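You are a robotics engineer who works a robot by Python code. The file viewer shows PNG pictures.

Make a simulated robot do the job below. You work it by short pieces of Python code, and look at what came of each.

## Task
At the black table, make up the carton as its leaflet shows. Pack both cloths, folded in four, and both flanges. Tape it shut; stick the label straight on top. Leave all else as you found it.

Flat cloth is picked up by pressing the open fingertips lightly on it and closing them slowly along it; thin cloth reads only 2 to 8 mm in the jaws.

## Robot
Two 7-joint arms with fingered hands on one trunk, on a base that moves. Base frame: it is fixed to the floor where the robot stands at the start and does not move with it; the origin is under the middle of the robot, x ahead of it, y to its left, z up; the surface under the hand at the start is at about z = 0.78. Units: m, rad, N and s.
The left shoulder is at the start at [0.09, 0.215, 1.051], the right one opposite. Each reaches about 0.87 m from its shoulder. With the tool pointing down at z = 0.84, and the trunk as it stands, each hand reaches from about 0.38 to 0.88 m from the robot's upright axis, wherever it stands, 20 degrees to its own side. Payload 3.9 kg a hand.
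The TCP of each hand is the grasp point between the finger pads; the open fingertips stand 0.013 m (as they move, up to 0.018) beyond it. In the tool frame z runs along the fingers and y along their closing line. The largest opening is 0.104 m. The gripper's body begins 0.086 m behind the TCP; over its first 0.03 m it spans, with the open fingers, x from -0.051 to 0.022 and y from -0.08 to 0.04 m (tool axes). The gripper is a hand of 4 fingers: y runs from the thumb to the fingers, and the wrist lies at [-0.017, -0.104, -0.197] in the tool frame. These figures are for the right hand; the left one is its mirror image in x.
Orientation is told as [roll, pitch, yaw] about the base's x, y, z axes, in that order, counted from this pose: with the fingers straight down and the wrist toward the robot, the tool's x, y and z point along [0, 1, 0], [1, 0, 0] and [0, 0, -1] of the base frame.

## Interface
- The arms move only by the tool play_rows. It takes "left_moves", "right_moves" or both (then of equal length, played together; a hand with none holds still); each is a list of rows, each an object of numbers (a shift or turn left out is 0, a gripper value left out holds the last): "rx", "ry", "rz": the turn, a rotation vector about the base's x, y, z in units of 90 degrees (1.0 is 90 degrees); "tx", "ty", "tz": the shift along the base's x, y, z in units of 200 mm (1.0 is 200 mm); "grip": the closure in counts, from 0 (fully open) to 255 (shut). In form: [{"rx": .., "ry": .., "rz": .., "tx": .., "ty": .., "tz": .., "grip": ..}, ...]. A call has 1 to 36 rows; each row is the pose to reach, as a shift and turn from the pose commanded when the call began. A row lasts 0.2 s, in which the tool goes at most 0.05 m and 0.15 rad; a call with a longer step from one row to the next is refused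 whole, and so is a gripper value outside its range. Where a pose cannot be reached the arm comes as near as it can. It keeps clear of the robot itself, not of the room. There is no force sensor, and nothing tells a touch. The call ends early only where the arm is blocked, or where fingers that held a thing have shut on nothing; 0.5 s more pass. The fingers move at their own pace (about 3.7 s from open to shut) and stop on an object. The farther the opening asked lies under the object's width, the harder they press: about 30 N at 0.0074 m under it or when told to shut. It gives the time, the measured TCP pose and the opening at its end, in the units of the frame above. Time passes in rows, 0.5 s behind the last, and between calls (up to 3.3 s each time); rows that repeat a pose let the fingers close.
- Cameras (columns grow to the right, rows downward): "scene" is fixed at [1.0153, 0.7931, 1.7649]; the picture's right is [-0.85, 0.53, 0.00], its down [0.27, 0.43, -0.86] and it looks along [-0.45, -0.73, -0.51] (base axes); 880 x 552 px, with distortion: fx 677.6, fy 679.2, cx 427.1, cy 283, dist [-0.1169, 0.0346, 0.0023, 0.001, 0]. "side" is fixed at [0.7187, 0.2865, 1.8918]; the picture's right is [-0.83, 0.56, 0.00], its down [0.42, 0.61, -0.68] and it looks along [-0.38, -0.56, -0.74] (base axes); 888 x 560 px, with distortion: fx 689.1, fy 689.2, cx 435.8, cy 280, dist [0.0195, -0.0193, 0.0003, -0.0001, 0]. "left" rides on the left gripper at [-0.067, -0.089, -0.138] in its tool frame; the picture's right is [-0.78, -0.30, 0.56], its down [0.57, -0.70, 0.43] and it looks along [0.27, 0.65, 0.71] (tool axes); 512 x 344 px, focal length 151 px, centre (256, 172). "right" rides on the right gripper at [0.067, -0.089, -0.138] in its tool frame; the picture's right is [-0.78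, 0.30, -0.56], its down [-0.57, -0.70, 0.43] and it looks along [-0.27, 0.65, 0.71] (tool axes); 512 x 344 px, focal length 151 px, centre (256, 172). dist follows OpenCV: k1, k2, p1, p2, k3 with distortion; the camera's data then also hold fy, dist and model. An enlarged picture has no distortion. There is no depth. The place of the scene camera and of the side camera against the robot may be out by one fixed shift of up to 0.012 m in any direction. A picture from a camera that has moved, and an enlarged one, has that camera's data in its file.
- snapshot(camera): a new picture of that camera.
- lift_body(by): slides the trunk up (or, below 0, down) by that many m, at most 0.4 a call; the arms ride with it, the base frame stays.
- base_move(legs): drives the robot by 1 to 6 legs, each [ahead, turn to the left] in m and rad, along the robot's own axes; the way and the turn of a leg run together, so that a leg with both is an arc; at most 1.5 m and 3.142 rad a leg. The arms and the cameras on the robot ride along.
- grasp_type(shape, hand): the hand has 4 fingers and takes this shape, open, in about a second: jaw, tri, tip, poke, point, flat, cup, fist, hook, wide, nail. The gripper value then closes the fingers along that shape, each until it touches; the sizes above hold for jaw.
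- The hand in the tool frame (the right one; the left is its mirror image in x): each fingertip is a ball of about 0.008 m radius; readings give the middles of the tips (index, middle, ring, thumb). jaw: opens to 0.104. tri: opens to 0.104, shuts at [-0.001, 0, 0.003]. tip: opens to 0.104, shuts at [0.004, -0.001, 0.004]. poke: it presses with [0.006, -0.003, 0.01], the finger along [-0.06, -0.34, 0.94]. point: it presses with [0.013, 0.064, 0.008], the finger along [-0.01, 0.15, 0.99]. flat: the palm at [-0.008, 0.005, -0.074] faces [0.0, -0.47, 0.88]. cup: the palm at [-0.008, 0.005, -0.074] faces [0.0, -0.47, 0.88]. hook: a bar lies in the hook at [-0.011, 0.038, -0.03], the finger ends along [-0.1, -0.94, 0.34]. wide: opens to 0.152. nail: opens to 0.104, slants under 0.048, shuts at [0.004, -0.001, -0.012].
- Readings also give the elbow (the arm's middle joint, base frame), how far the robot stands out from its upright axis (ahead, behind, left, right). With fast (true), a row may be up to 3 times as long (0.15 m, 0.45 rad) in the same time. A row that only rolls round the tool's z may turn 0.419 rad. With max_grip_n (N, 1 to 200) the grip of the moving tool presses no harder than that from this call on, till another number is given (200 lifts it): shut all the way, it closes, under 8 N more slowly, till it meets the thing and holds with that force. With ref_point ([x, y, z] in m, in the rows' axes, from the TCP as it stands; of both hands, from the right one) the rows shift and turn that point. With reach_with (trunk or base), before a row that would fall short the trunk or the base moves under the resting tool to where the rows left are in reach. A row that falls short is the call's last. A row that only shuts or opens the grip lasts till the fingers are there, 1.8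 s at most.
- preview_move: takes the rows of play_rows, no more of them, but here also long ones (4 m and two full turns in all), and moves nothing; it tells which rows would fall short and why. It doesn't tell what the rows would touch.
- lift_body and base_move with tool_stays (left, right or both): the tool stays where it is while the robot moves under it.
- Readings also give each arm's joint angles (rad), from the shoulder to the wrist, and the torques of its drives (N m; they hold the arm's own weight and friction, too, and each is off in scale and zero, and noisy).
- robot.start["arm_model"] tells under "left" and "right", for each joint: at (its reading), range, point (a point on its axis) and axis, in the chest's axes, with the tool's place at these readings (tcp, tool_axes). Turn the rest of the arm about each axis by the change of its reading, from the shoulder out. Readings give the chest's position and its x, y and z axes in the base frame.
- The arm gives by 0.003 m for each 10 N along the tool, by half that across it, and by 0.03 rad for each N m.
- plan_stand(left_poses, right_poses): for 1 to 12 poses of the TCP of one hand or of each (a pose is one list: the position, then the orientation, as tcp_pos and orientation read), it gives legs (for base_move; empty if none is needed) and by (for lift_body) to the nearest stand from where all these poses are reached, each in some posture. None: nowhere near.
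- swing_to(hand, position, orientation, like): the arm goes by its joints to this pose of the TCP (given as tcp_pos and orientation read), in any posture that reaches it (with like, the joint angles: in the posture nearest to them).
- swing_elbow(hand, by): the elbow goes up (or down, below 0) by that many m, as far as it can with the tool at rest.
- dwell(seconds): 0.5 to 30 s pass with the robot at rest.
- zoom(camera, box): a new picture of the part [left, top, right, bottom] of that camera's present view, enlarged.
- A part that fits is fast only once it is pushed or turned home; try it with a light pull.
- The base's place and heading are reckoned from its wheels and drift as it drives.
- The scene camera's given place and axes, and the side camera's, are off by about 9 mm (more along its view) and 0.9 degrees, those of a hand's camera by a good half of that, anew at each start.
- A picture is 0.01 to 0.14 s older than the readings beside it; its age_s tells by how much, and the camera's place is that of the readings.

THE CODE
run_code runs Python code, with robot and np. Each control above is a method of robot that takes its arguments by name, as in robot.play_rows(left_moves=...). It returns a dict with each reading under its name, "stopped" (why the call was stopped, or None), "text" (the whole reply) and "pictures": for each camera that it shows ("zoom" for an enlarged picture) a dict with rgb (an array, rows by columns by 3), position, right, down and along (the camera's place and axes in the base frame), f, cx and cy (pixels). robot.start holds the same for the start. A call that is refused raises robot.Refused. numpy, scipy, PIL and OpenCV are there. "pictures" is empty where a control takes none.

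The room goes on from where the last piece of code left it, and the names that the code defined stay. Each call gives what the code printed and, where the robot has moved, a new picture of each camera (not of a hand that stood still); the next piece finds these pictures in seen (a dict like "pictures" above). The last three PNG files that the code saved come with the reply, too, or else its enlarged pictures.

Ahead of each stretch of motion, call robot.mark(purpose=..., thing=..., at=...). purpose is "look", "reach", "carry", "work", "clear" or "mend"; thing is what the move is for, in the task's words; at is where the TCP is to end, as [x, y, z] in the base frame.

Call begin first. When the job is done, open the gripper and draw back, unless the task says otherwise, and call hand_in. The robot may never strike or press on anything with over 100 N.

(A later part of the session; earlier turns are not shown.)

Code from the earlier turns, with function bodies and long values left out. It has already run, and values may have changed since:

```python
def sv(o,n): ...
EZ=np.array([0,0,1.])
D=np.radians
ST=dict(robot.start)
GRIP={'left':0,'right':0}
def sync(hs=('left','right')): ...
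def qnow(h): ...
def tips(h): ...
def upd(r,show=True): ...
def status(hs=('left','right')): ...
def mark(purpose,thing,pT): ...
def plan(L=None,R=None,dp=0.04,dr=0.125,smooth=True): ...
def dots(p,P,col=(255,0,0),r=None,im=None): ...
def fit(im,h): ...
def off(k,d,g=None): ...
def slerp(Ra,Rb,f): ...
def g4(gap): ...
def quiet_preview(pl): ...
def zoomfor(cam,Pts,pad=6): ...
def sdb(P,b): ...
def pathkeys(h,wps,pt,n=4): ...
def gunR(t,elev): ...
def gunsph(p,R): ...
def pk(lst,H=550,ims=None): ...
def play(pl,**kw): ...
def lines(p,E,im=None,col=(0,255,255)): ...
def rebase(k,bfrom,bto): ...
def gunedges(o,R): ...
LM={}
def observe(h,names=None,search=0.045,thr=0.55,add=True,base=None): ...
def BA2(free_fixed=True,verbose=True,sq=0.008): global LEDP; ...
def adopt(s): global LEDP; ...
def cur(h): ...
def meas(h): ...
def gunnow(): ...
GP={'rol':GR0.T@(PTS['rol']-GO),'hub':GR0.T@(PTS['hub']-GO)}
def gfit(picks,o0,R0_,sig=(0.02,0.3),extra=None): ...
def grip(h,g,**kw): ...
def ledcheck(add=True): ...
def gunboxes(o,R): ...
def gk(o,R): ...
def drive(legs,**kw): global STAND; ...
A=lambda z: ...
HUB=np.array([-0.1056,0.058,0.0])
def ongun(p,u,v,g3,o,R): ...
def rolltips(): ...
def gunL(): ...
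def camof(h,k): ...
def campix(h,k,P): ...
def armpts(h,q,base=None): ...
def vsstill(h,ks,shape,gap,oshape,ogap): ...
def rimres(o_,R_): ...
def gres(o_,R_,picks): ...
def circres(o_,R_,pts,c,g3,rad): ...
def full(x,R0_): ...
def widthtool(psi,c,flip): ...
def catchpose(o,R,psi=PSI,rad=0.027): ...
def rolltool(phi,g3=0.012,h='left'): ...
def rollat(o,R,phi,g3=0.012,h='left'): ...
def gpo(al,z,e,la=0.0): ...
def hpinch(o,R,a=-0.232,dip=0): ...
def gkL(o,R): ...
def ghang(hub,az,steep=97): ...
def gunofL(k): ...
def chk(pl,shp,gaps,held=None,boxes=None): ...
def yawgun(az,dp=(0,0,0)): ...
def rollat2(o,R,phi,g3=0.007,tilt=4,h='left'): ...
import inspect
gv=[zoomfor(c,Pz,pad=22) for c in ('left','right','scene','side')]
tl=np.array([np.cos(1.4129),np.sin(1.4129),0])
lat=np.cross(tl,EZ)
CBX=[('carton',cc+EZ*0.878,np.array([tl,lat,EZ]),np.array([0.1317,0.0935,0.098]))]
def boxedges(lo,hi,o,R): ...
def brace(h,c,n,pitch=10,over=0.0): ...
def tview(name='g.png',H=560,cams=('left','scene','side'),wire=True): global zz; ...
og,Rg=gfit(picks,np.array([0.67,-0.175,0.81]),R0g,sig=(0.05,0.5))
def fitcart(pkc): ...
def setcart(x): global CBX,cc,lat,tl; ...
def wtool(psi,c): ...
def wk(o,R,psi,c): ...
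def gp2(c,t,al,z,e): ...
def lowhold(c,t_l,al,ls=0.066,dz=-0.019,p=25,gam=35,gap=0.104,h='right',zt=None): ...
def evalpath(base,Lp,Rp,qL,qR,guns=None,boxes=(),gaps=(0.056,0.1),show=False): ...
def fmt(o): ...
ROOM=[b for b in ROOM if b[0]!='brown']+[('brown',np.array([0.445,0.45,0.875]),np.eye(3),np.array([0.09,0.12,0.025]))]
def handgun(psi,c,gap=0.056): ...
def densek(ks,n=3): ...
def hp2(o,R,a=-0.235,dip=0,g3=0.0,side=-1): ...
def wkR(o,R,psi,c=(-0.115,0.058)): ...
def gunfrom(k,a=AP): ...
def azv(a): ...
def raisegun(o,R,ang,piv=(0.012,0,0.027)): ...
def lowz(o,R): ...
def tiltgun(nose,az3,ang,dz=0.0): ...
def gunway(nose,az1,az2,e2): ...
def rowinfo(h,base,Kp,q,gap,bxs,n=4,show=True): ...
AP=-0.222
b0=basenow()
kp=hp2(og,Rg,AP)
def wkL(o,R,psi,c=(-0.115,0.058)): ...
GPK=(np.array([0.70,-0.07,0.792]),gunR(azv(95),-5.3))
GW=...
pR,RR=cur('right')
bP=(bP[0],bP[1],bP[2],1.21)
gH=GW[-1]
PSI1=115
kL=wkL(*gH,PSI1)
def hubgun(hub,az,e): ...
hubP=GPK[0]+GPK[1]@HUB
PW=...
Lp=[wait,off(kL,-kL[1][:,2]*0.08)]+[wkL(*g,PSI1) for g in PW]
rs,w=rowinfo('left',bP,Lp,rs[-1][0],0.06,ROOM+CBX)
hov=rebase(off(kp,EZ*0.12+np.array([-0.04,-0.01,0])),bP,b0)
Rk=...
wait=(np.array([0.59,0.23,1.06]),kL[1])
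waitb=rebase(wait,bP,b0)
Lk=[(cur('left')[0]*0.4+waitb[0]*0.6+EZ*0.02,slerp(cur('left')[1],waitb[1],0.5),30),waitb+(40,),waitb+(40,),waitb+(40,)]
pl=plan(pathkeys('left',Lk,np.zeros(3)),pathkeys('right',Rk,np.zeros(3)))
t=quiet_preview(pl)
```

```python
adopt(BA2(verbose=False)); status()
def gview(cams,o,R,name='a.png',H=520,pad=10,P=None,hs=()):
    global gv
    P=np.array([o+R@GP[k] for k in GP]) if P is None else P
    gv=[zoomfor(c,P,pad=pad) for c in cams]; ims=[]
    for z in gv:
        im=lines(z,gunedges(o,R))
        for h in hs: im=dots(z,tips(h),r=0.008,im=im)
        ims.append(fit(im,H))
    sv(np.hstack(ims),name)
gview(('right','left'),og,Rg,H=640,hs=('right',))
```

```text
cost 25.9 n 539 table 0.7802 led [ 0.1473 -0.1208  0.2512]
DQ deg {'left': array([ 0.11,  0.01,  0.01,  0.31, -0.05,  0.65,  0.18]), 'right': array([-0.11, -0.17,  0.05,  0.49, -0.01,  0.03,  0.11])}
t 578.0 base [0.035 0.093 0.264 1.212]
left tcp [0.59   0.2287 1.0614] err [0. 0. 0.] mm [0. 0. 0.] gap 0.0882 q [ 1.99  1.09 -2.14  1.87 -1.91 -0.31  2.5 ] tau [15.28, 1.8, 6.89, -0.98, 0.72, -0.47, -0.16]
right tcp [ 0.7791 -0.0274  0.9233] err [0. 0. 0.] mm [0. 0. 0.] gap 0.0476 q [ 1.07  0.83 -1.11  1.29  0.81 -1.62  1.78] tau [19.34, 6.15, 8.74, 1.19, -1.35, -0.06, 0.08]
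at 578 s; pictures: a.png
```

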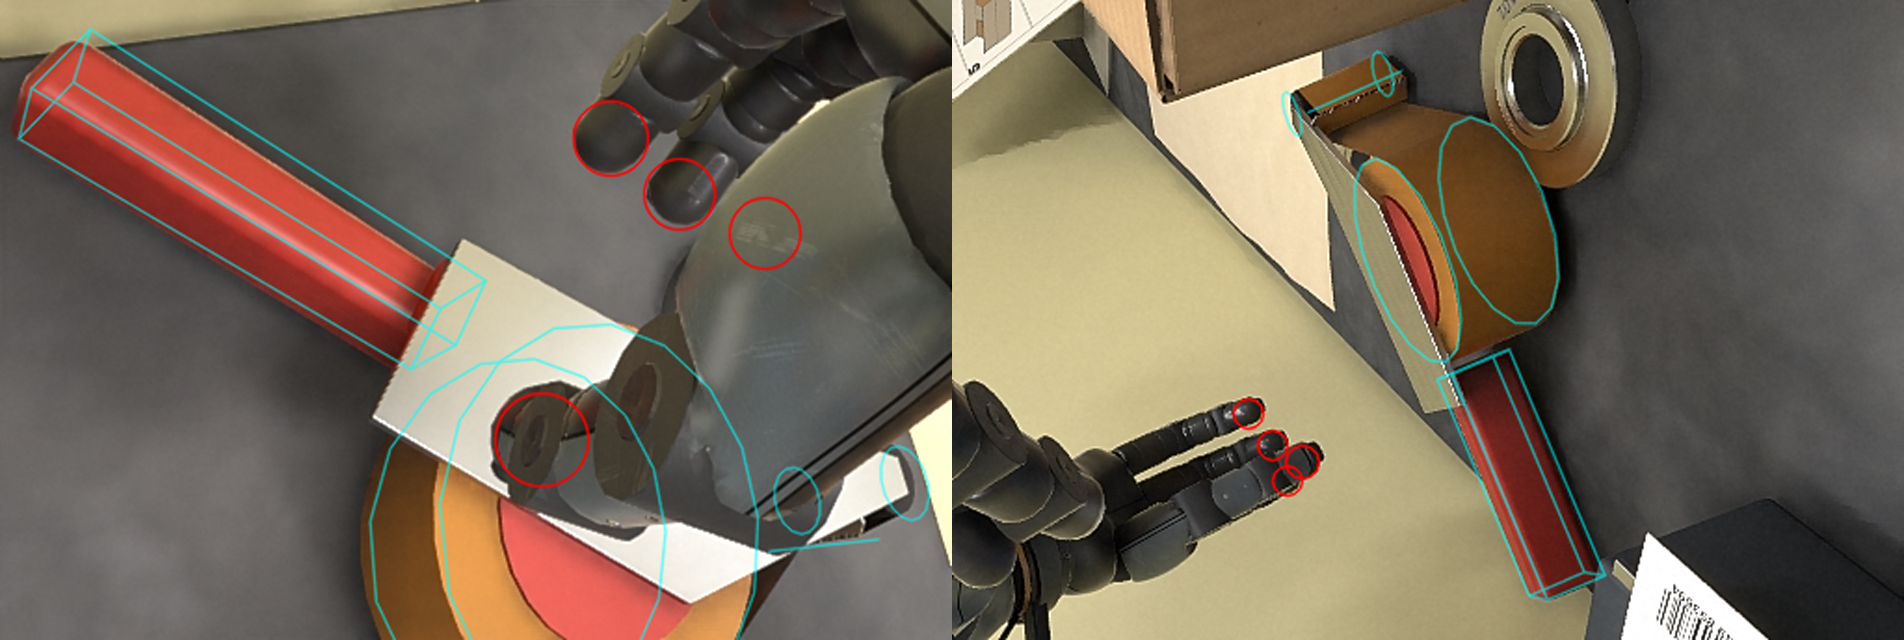

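```python
kp=off(hp2(og,Rg,AP),Rg[:,1]*0.0015)
pl=plan(None,pathkeys('right',[off(kp,EZ*0.055+np.array([-0.004,0,0])),kp],np.zeros(3)),dp=0.03); chk(pl,{'left':'jaw','right':'jaw'},{'left':0.09,'right':0.047},None,ROOM+CBX+gunboxes(og,Rg)); t=quiet_preview(pl); assert t.startswith('every row'),t
mark('mend','tape gun',kp[0]); play(pl); status(('right',))
gview(('right','left'),og,Rg,H=600,hs=('right',),P=np.array([kp[0]+d for d in np.vstack([np.eye(3)*0.05,-np.eye(3)*0.04])]))
print(np.round((tips('right')-og)@Rg,4))
```

```text
right n 6 ik 0.0001 m 0.42 [ 1.1  0.4 -1.3  0.5  0.8 -1.2  1.6] box [(6, 3, 'plate'), (7, 5, 'table'), (9, 4, 'handle'), (9, 4, 'plate')]
arms [86, 94, 106, 116, 121, 120]
t 580.6 base [0.035 0.093 0.264 1.212]
right tcp [ 0.8213 -0.0121  0.8011] err [ 1.2  1.5 -0.9] mm [-0.2  0.1 -0.2] gap 0.0476 q [ 1.13  0.35 -1.26  0.42  0.82 -1.22  1.61] tau [21.51, 5.59, 3.04, 0.3, -1.24, -0.1, 0.06]
[[-0.2335 -0.0033  0.0049]
 [-0.2131 -0.0024  0.0052]
 [-0.1923 -0.0039  0.0005]
 [-0.2243  0.0607  0.0037]]
at 581 s; pictures: scene, right, side, a.png
```

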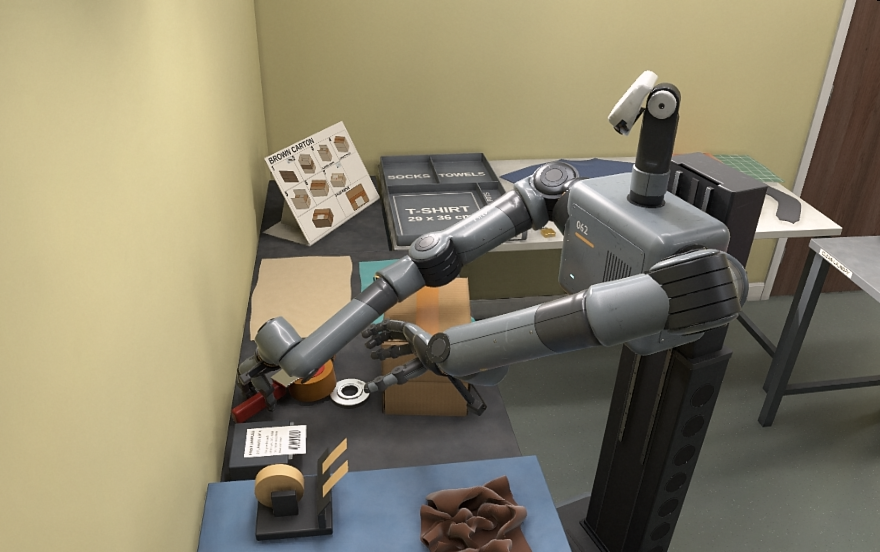

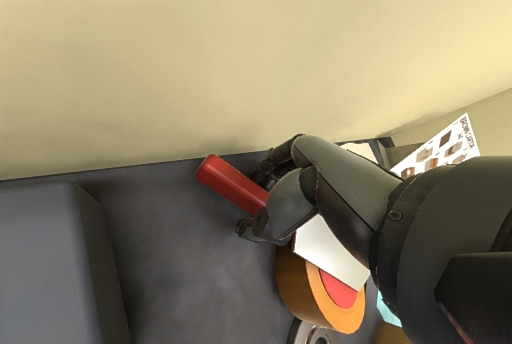

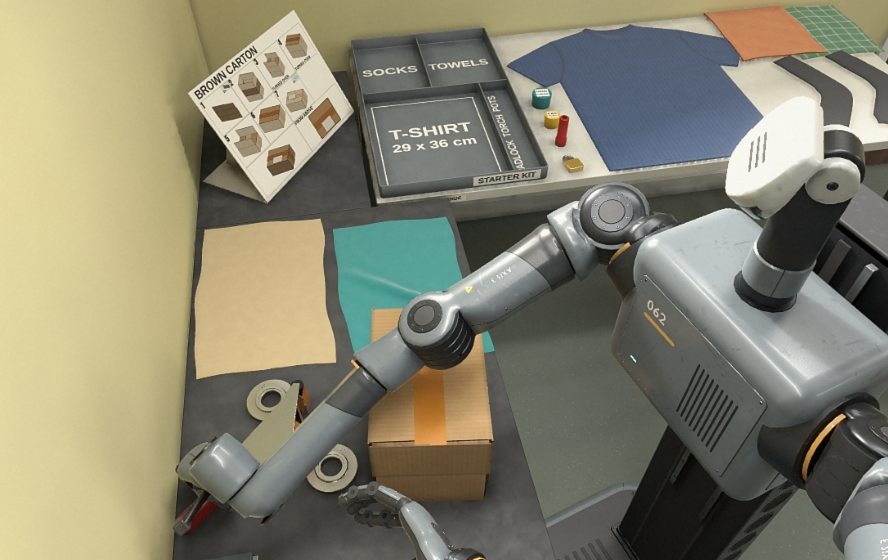

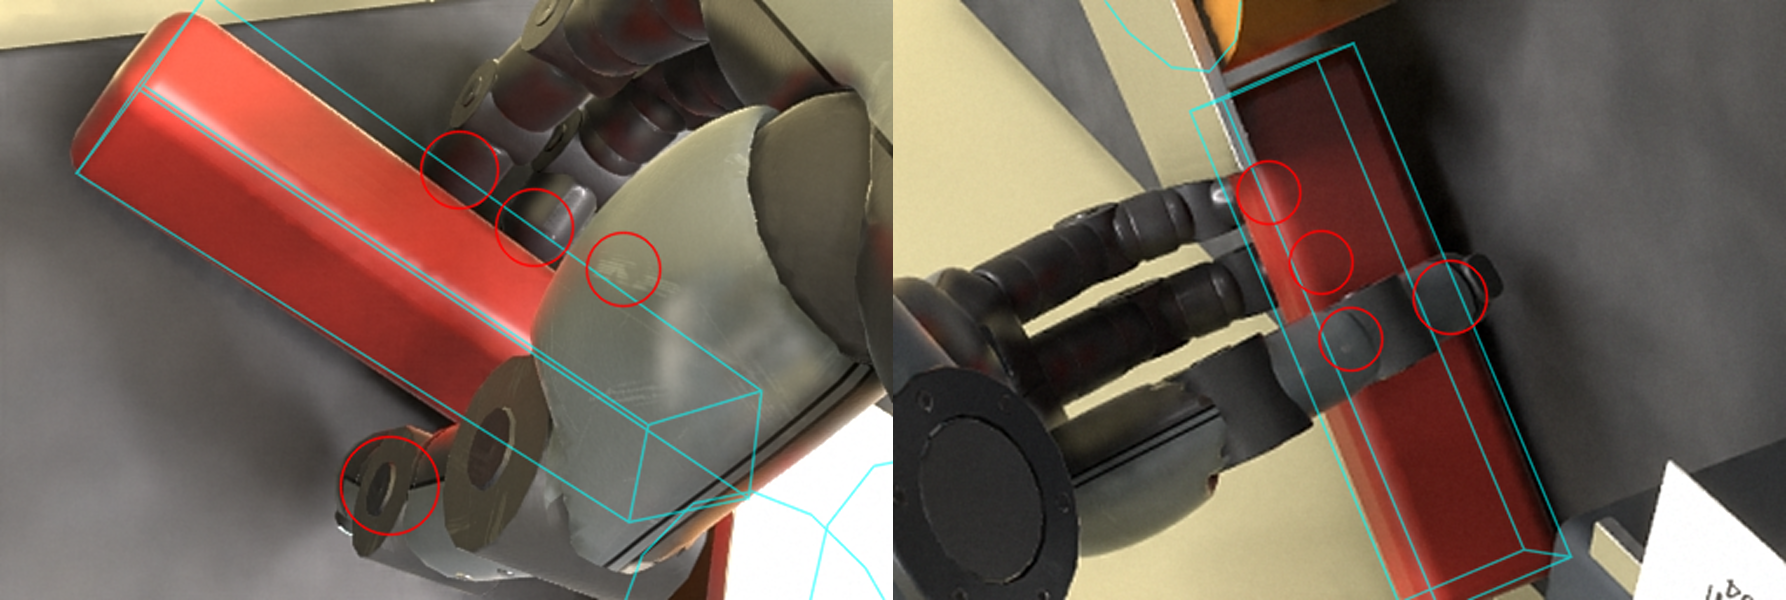

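```python
grip('right',235); print(ST['right_finger_gap'], np.round((tips('right')-og)@Rg,4))
pR,RR=cur('right'); GINT=(RR.T@(og+Rg[:,1]*0.0015-pR),RR.T@Rg)
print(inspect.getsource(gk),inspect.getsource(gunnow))
ks=[gk(*g) for g in GW[1:3]]
pl=plan(None,ks,dp=0.025,dr=0.09); chk(pl,{'left':'jaw','right':'jaw'},{'left':0.09,'right':0.022},'right',ROOM[1:]+CBX); t=quiet_preview(pl); assert t.startswith('every row'),t
mark('mend','tape gun',ks[-1][0]); play(pl); status(('right',))
gview(('right','left','scene'),*gunnow(),H=430,hs=('right',))
```

```text
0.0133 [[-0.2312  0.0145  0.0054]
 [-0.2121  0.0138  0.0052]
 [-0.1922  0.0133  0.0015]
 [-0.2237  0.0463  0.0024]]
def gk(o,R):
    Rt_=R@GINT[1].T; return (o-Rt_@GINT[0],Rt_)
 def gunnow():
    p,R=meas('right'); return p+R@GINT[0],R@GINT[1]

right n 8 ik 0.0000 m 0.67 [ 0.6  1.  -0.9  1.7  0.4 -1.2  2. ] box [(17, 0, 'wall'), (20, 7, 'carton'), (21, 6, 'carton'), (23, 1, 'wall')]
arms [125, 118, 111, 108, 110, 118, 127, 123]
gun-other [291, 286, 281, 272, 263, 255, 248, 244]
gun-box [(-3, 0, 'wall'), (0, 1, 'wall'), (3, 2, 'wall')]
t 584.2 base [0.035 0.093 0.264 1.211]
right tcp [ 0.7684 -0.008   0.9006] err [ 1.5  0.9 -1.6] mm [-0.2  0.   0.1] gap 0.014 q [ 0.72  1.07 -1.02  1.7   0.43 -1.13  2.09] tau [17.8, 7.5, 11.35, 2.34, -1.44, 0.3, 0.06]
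at 584 s; pictures: scene, right, side, a.png
```

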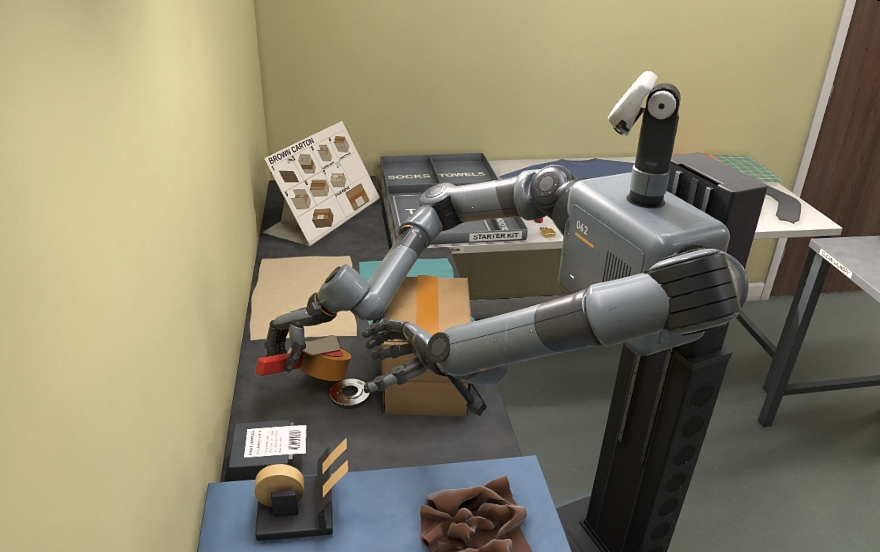

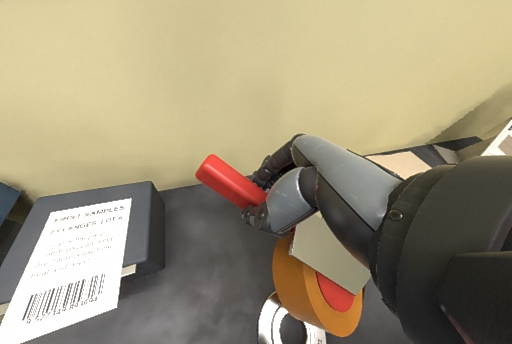

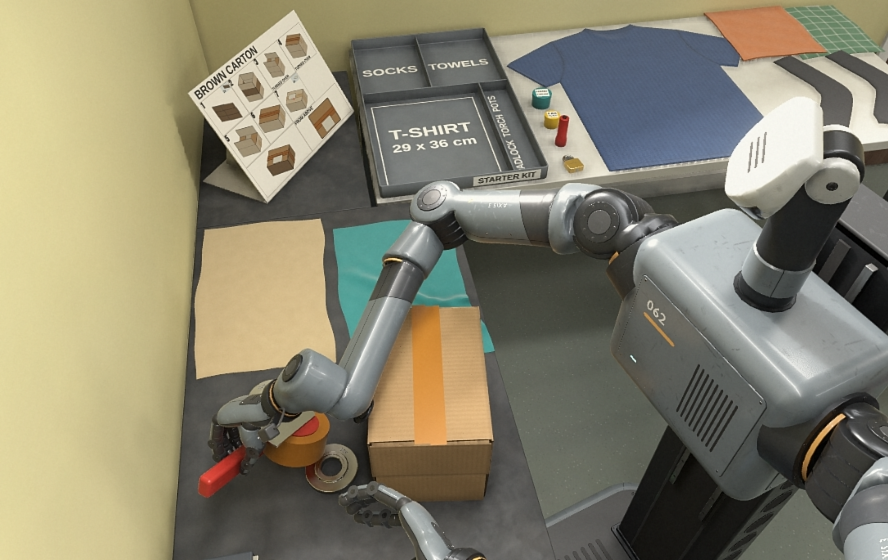

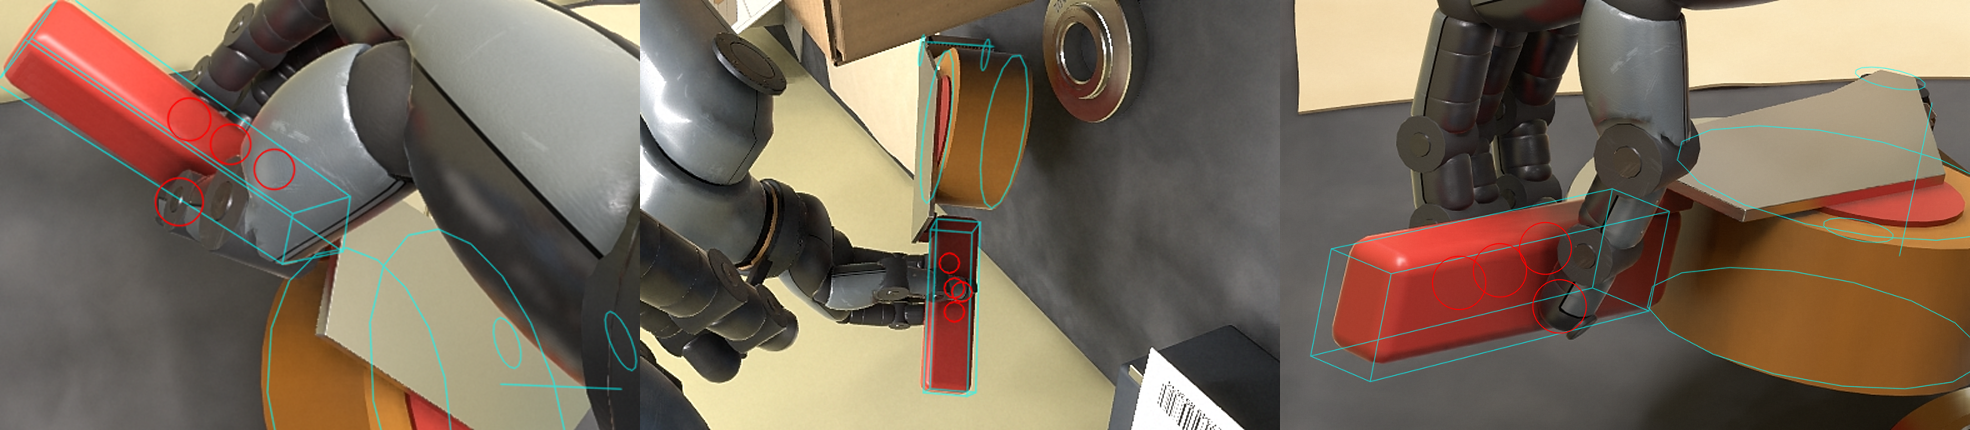

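```python
ks=[gk(*g) for g in GW[3:]]; kL=wkL(*GW[-1],PSI1); pre=off(kL,-kL[1][:,2]*0.095,g4(0.09))
Lk=[cur('left')]*3+[(cur('left')[0]*0.6+pre[0]*0.4+np.array([-0.02,0,0]),kL[1]),pre]
pl=plan(pathkeys('left',Lk,np.zeros(3)),pathkeys('right',ks,np.zeros(3)),dp=0.03,dr=0.1); chk(pl,{'left':'jaw','right':'jaw'},{'left':0.09,'right':0.016},'right',ROOM[1:]+CBX); t=quiet_preview(pl); assert t.startswith('every row'),t
```

```text
left n 20 ik 0.0001 m 0.43 [ 1.8  0.7 -2.   1.8 -0.7 -0.4  1.4] box [(50, 17, 'carton'), (50, 18, 'carton'), (50, 19, 'carton'), (61, 16, 'carton')]
right n 20 ik 0.0000 m 0.46 [ 0.2  1.1 -0.3  2.   0.7 -0.   1.9] box [(18, 8, 'carton'), (19, 7, 'carton'), (20, 0, 'carton'), (22, 6, 'carton')]
arms [124, 132, 149, 171, 196, 223, 237, 245, 255, 266, 280, 291, 285, 245, 202, 159, 120, 82, 50, 44]
gun-other [243, 235, 220, 211, 202, 198, 201, 210, 222, 237, 258, 276, 262, 215, 163, 111, 64, 35, 23, 28]
gun-box [(30, 7, 'carton'), (30, 8, 'carton'), (33, 6, 'carton')]
at 584 s; pictures: scene, side
```

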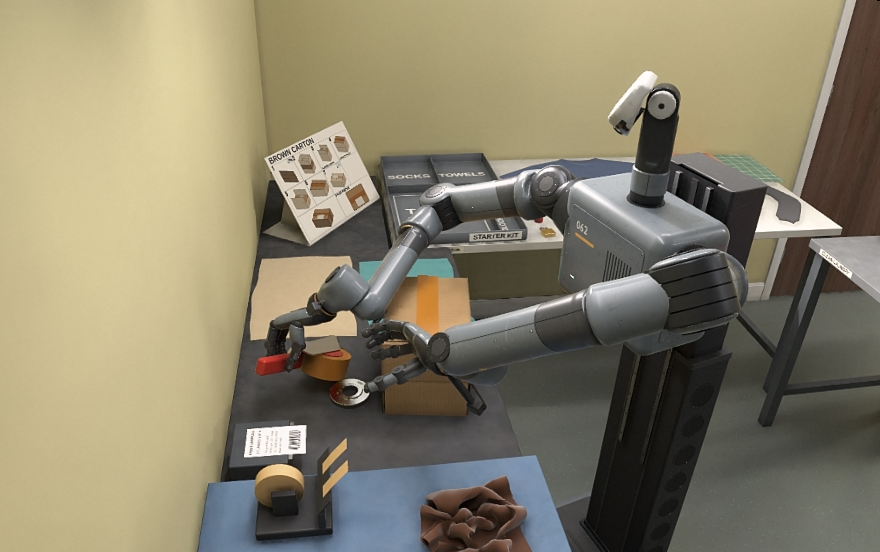

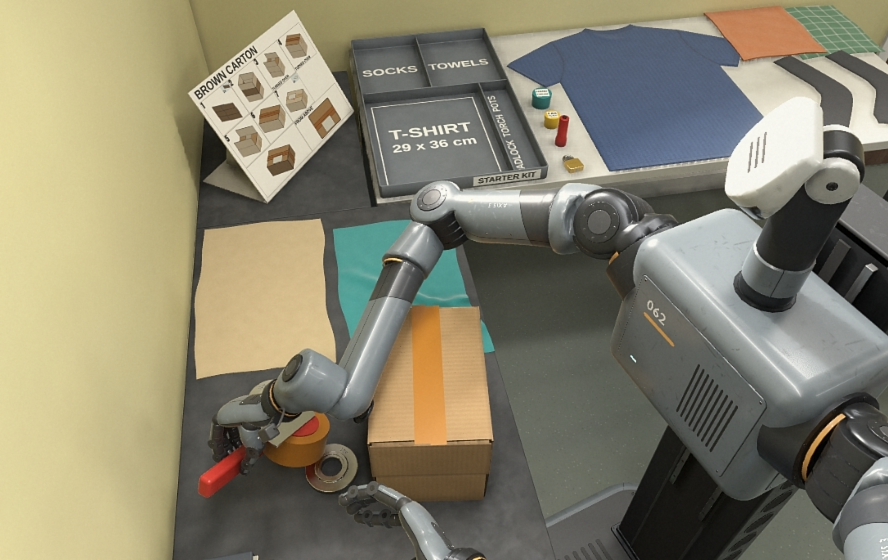

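```python
pre=off(kL,-kL[1][:,2]*0.11,g4(0.09)); Lk=[cur('left')]*3+[(cur('left')[0]*0.6+pre[0]*0.4+np.array([-0.02,0,0]),kL[1]),pre]
pl=plan(pathkeys('left',Lk,np.zeros(3)),pathkeys('right',ks,np.zeros(3)),dp=0.03,dr=0.1); t=quiet_preview(pl); assert t.startswith('every row'),t
mark('mend','tape gun',ks[-1][0]); play(pl); status()
gview(('right','left'),*gunnow(),H=600,hs=('right','left'),name='a.png'); gv1=gv
gview(('scene','side'),*gunnow(),H=600,hs=('right','left'),name='b.png'); gv2=gv
```

```text
t 589.3 base [0.036 0.093 0.264 1.21 ]
left tcp [0.5844 0.0606 1.0427] err [ 0.6 -0.4 -0.8] mm [-0.1  0.1 -0.2] gap 0.0896 q [ 1.93  0.66 -2.08  1.84 -0.78 -0.44  1.48] tau [14.73, 5.18, 7.13, -0.01, 0.25, -0.55, -0.18]
right tcp [0.7148 0.0444 1.1027] err [ 1.2  0.6 -1.4] mm [-0.1  0.   0.2] gap 0.0136 q [ 0.17  1.05 -0.39  1.83  0.07  0.06  2.52] tau [13.79, 9.28, 12.21, 5.45, -0.32, 1.19, 0.21]
at 589 s; pictures: scene, right, left, side, a.png, b.png
```

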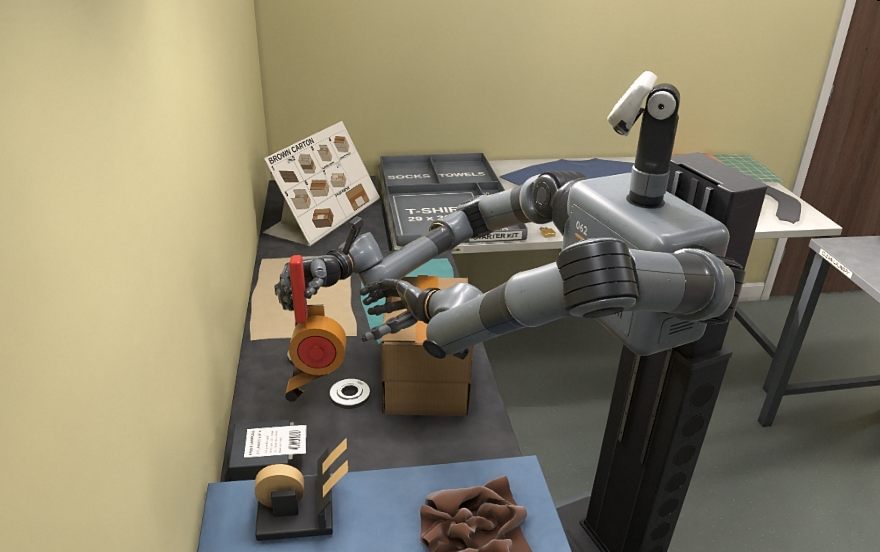

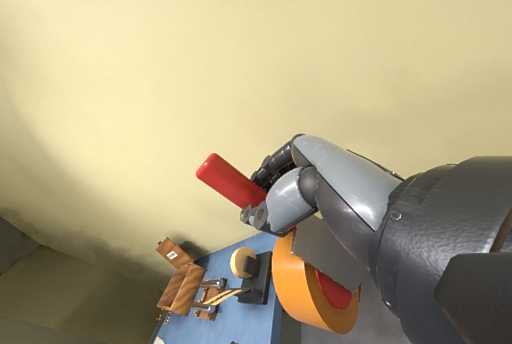

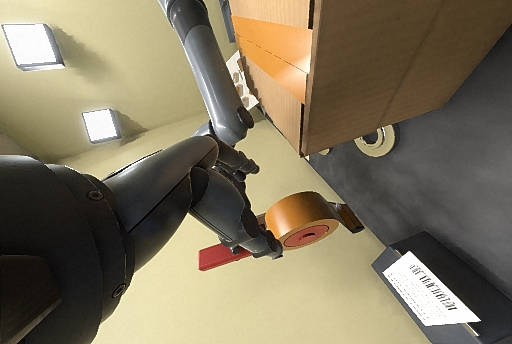

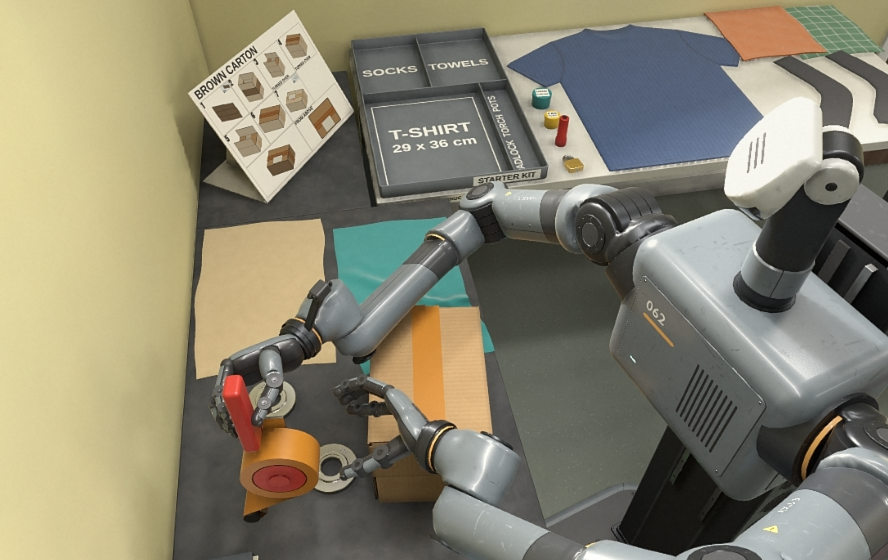

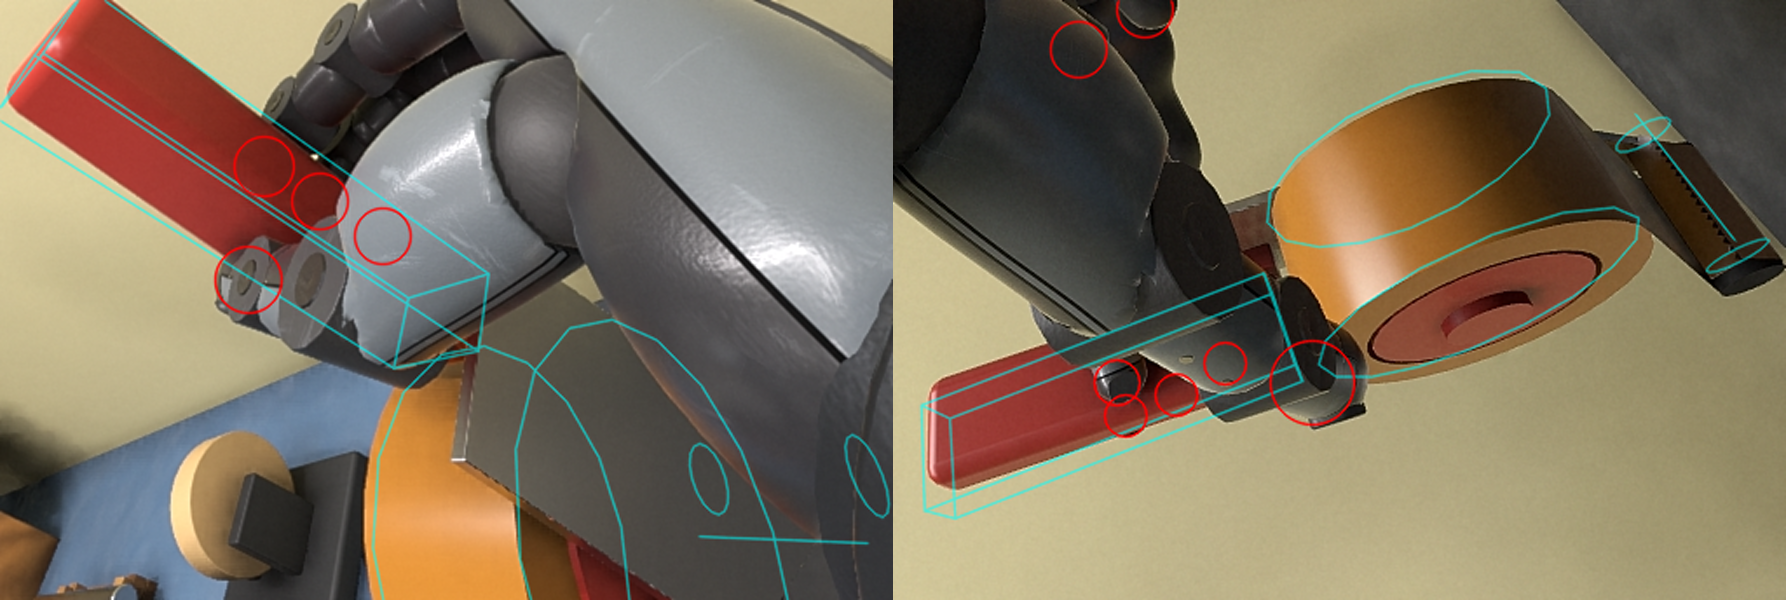

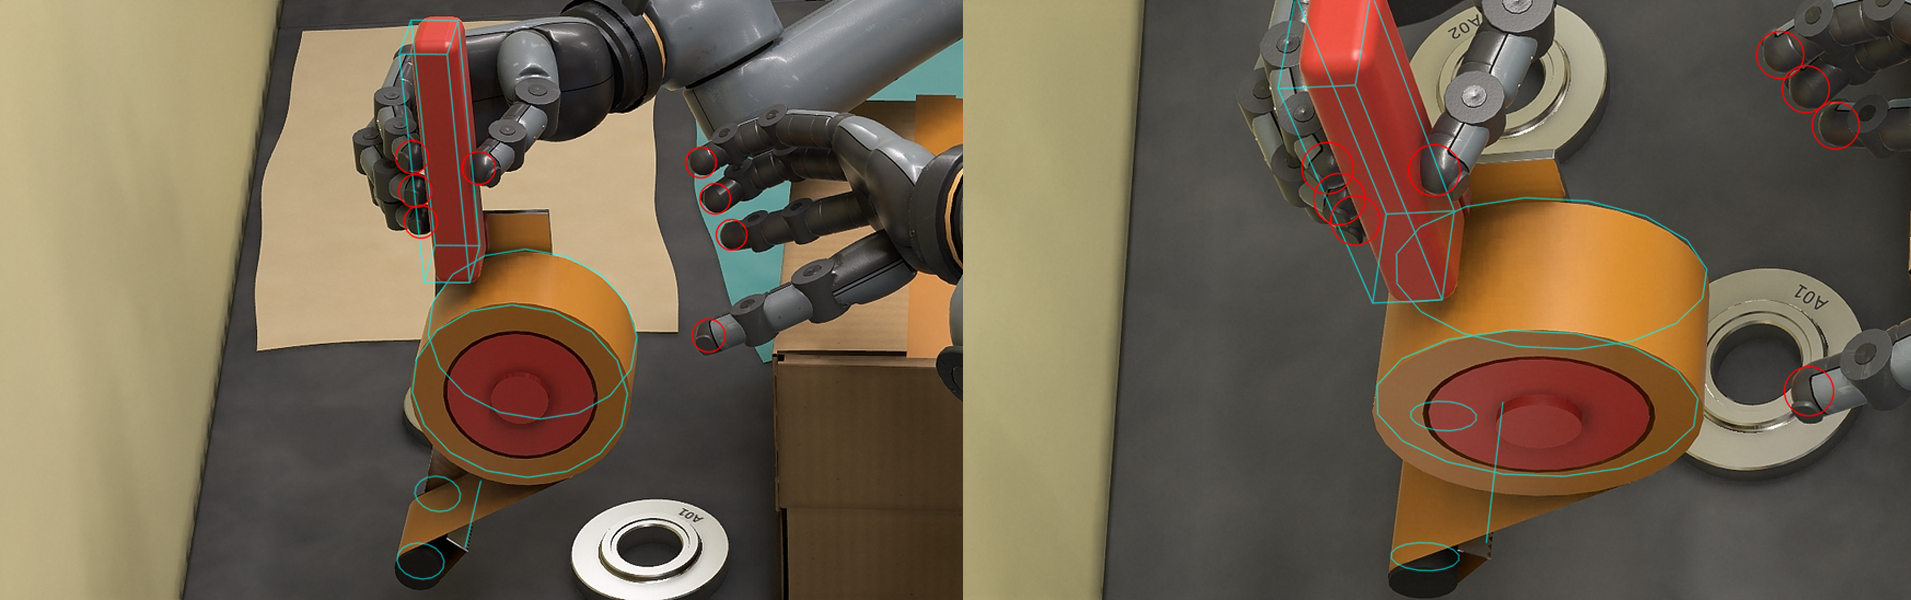

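```python
GP['hub']=np.array([-0.1056,0.0577,0.0296]); GP['pL']=np.array([-0.1795,0.0162,-0.0264]); GP['pT']=np.array([-0.179,0.070,-0.0295])
P1=pk([(520,400,'hub'),(419,571,'rol'),(467,551,'blade'),(549,210,'pT'),(437,28,'tail'),(1538,427,'hub'),(1424,578,'rol'),(1556,150,'pT')],600,gv2)
P2=pk([(455,462,'pT'),(1491,323,'hub'),(1752,276,'rol')],600,gv1)
o,R=gfit(P1+P2,*gunnow()); print(o,R)
pR,RR=meas('right'); GINT=(RR.T@(o-pR),RR.T@R)
kL=wkL(o,R,PSI1,(-0.1056,0.059)); kL=off(kL,R[:,2]*0.001)
Lk=[off(kL,-kL[1][:,2]*0.07,g4(0.088)),off(kL,-kL[1][:,2]*0.03,g4(0.083)),kL+(g4(0.078),)]
pl=plan(Lk,None,dp=0.03); chk(pl,{'left':'jaw','right':'jaw'},{'left':0.08,'right':0.016},'right',ROOM[1:]+CBX); t=quiet_preview(pl); print(t[:40])
sv(np.hstack([fit(lines(z,gunedges(o,R)),600) for z in gv1]),'a.png'); sv(np.hstack([fit(lines(z,gunedges(o,R)),600) for z in gv2]),'b.png')
```

```text
res [-0.1  0.3 -0.1 -1.   1.7 -1.7  0.1  0.  -0.9  5.8  0.1 -0.  -0.4  0.  -0.5 -0.3  3.   2.1 -0.5  1.6 -0.5  1.4]
[0.7426 0.0484 0.8814] [[ 0.0137 -0.9942  0.1063]
 [ 0.0341  0.1067  0.9937]
 [-0.9993 -0.01    0.0353]]
left n 5 ik 0.0000 m 0.49 [ 1.6  0.5 -1.8  1.4 -0.9 -0.2  1.4] box [(36, 2, 'carton'), (37, 3, 'carton'), (38, 1, 'carton'), (39, 4, 'carton')]
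arms [47, 46, 46, 44, 44]
gun-other [24, 11, 10, 3, -3]
gun-box [(44, 0, 'lab'), (44, 1, 'lab'), (44, 2, 'lab')]
every row is in reach
left fingertips at
at 589 s; pictures: scene, side, a.png, b.png
```

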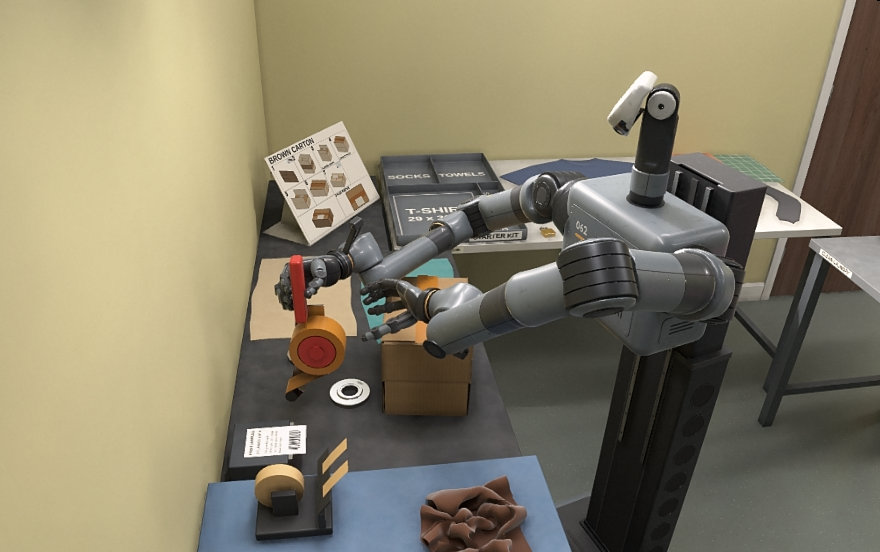

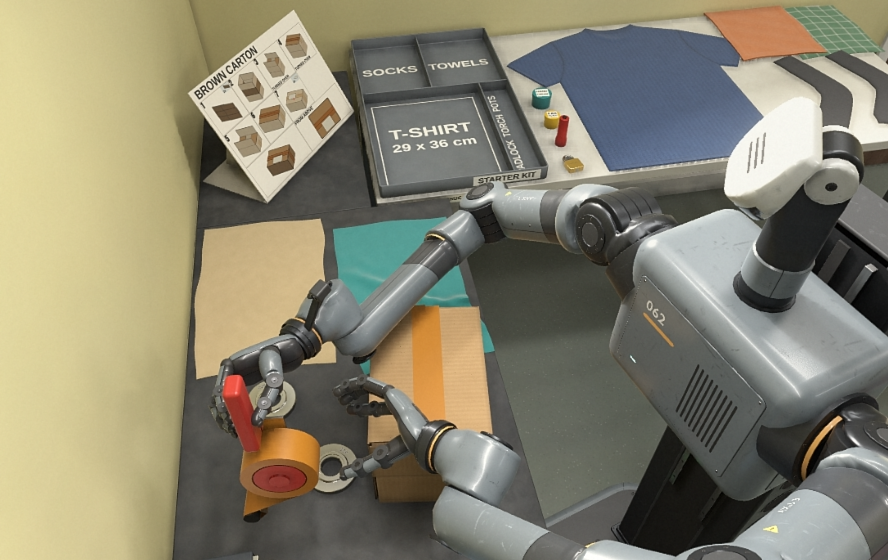

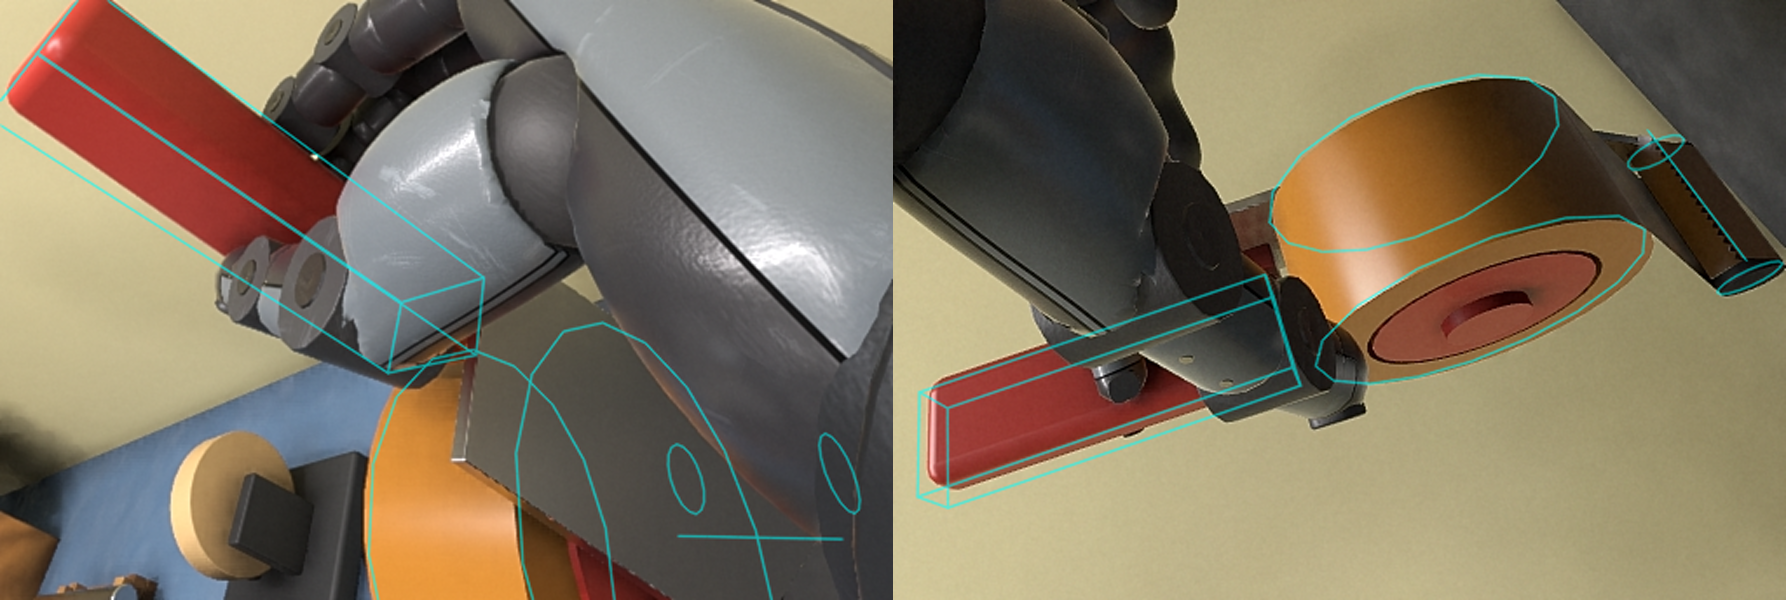

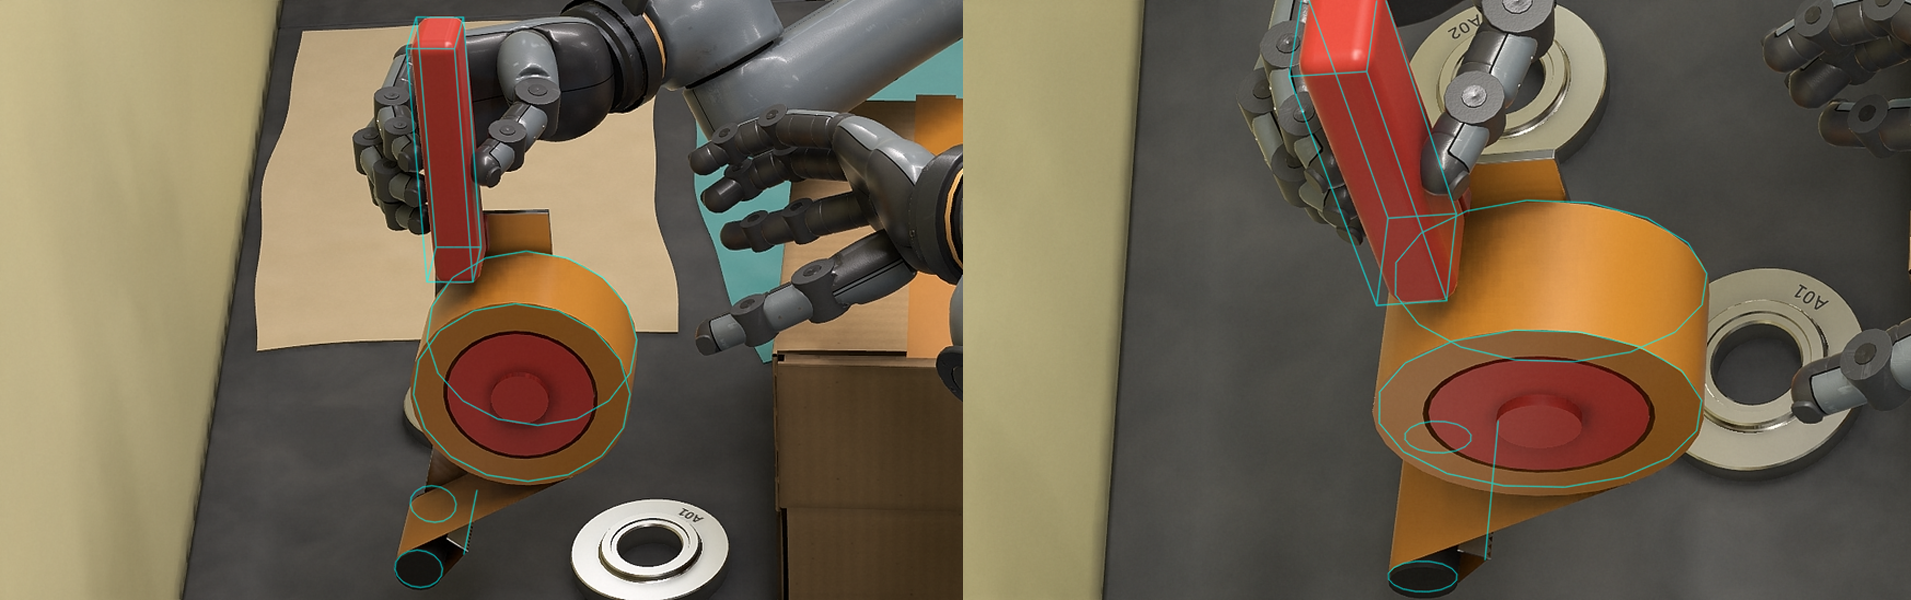

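```python
assert t.startswith('every row'); mark('mend','tape gun',kL[0]); play(pl); status()
o,R=gunnow(); print(np.round((tips('left')-o)@R,4))
Ph=np.array([o+R@HUB+d for d in np.vstack([np.eye(3)*0.07,-np.eye(3)*0.07])])
gview(('right','left'),o,R,H=600,hs=('left',),name='a.png',P=Ph); gview(('scene','side'),o,R,H=600,hs=('left',),name='b.png',P=Ph)
```

```text
t 590.9 base [0.036 0.093 0.264 1.211]
left tcp [0.6834 0.0512 0.9845] err [ 0.8  0.1 -1.8] mm [-0.   0.1  0.3] gap 0.0773 q [ 1.62  0.46 -1.88  1.33 -1.05 -0.21  1.58] tau [16.92, 3.61, 8.44, 0.68, 0.39, -0.65, -0.21]
right tcp [0.7148 0.0443 1.1026] err [ 1.2  0.5 -1.5] mm [-0.1  0.   0.2] gap 0.0136 q [ 0.17  1.05 -0.39  1.83  0.07  0.06  2.52] tau [14.23, 8.44, 12.2, 5.36, -0.34, 1.12, 0.2]
[[-0.0917  0.0592 -0.0456]
 [-0.1119  0.0494 -0.046 ]
 [-0.1349  0.0434 -0.0459]
 [-0.1025  0.0552  0.0474]]
at 591 s; pictures: scene, left, side, a.png, b.png
```

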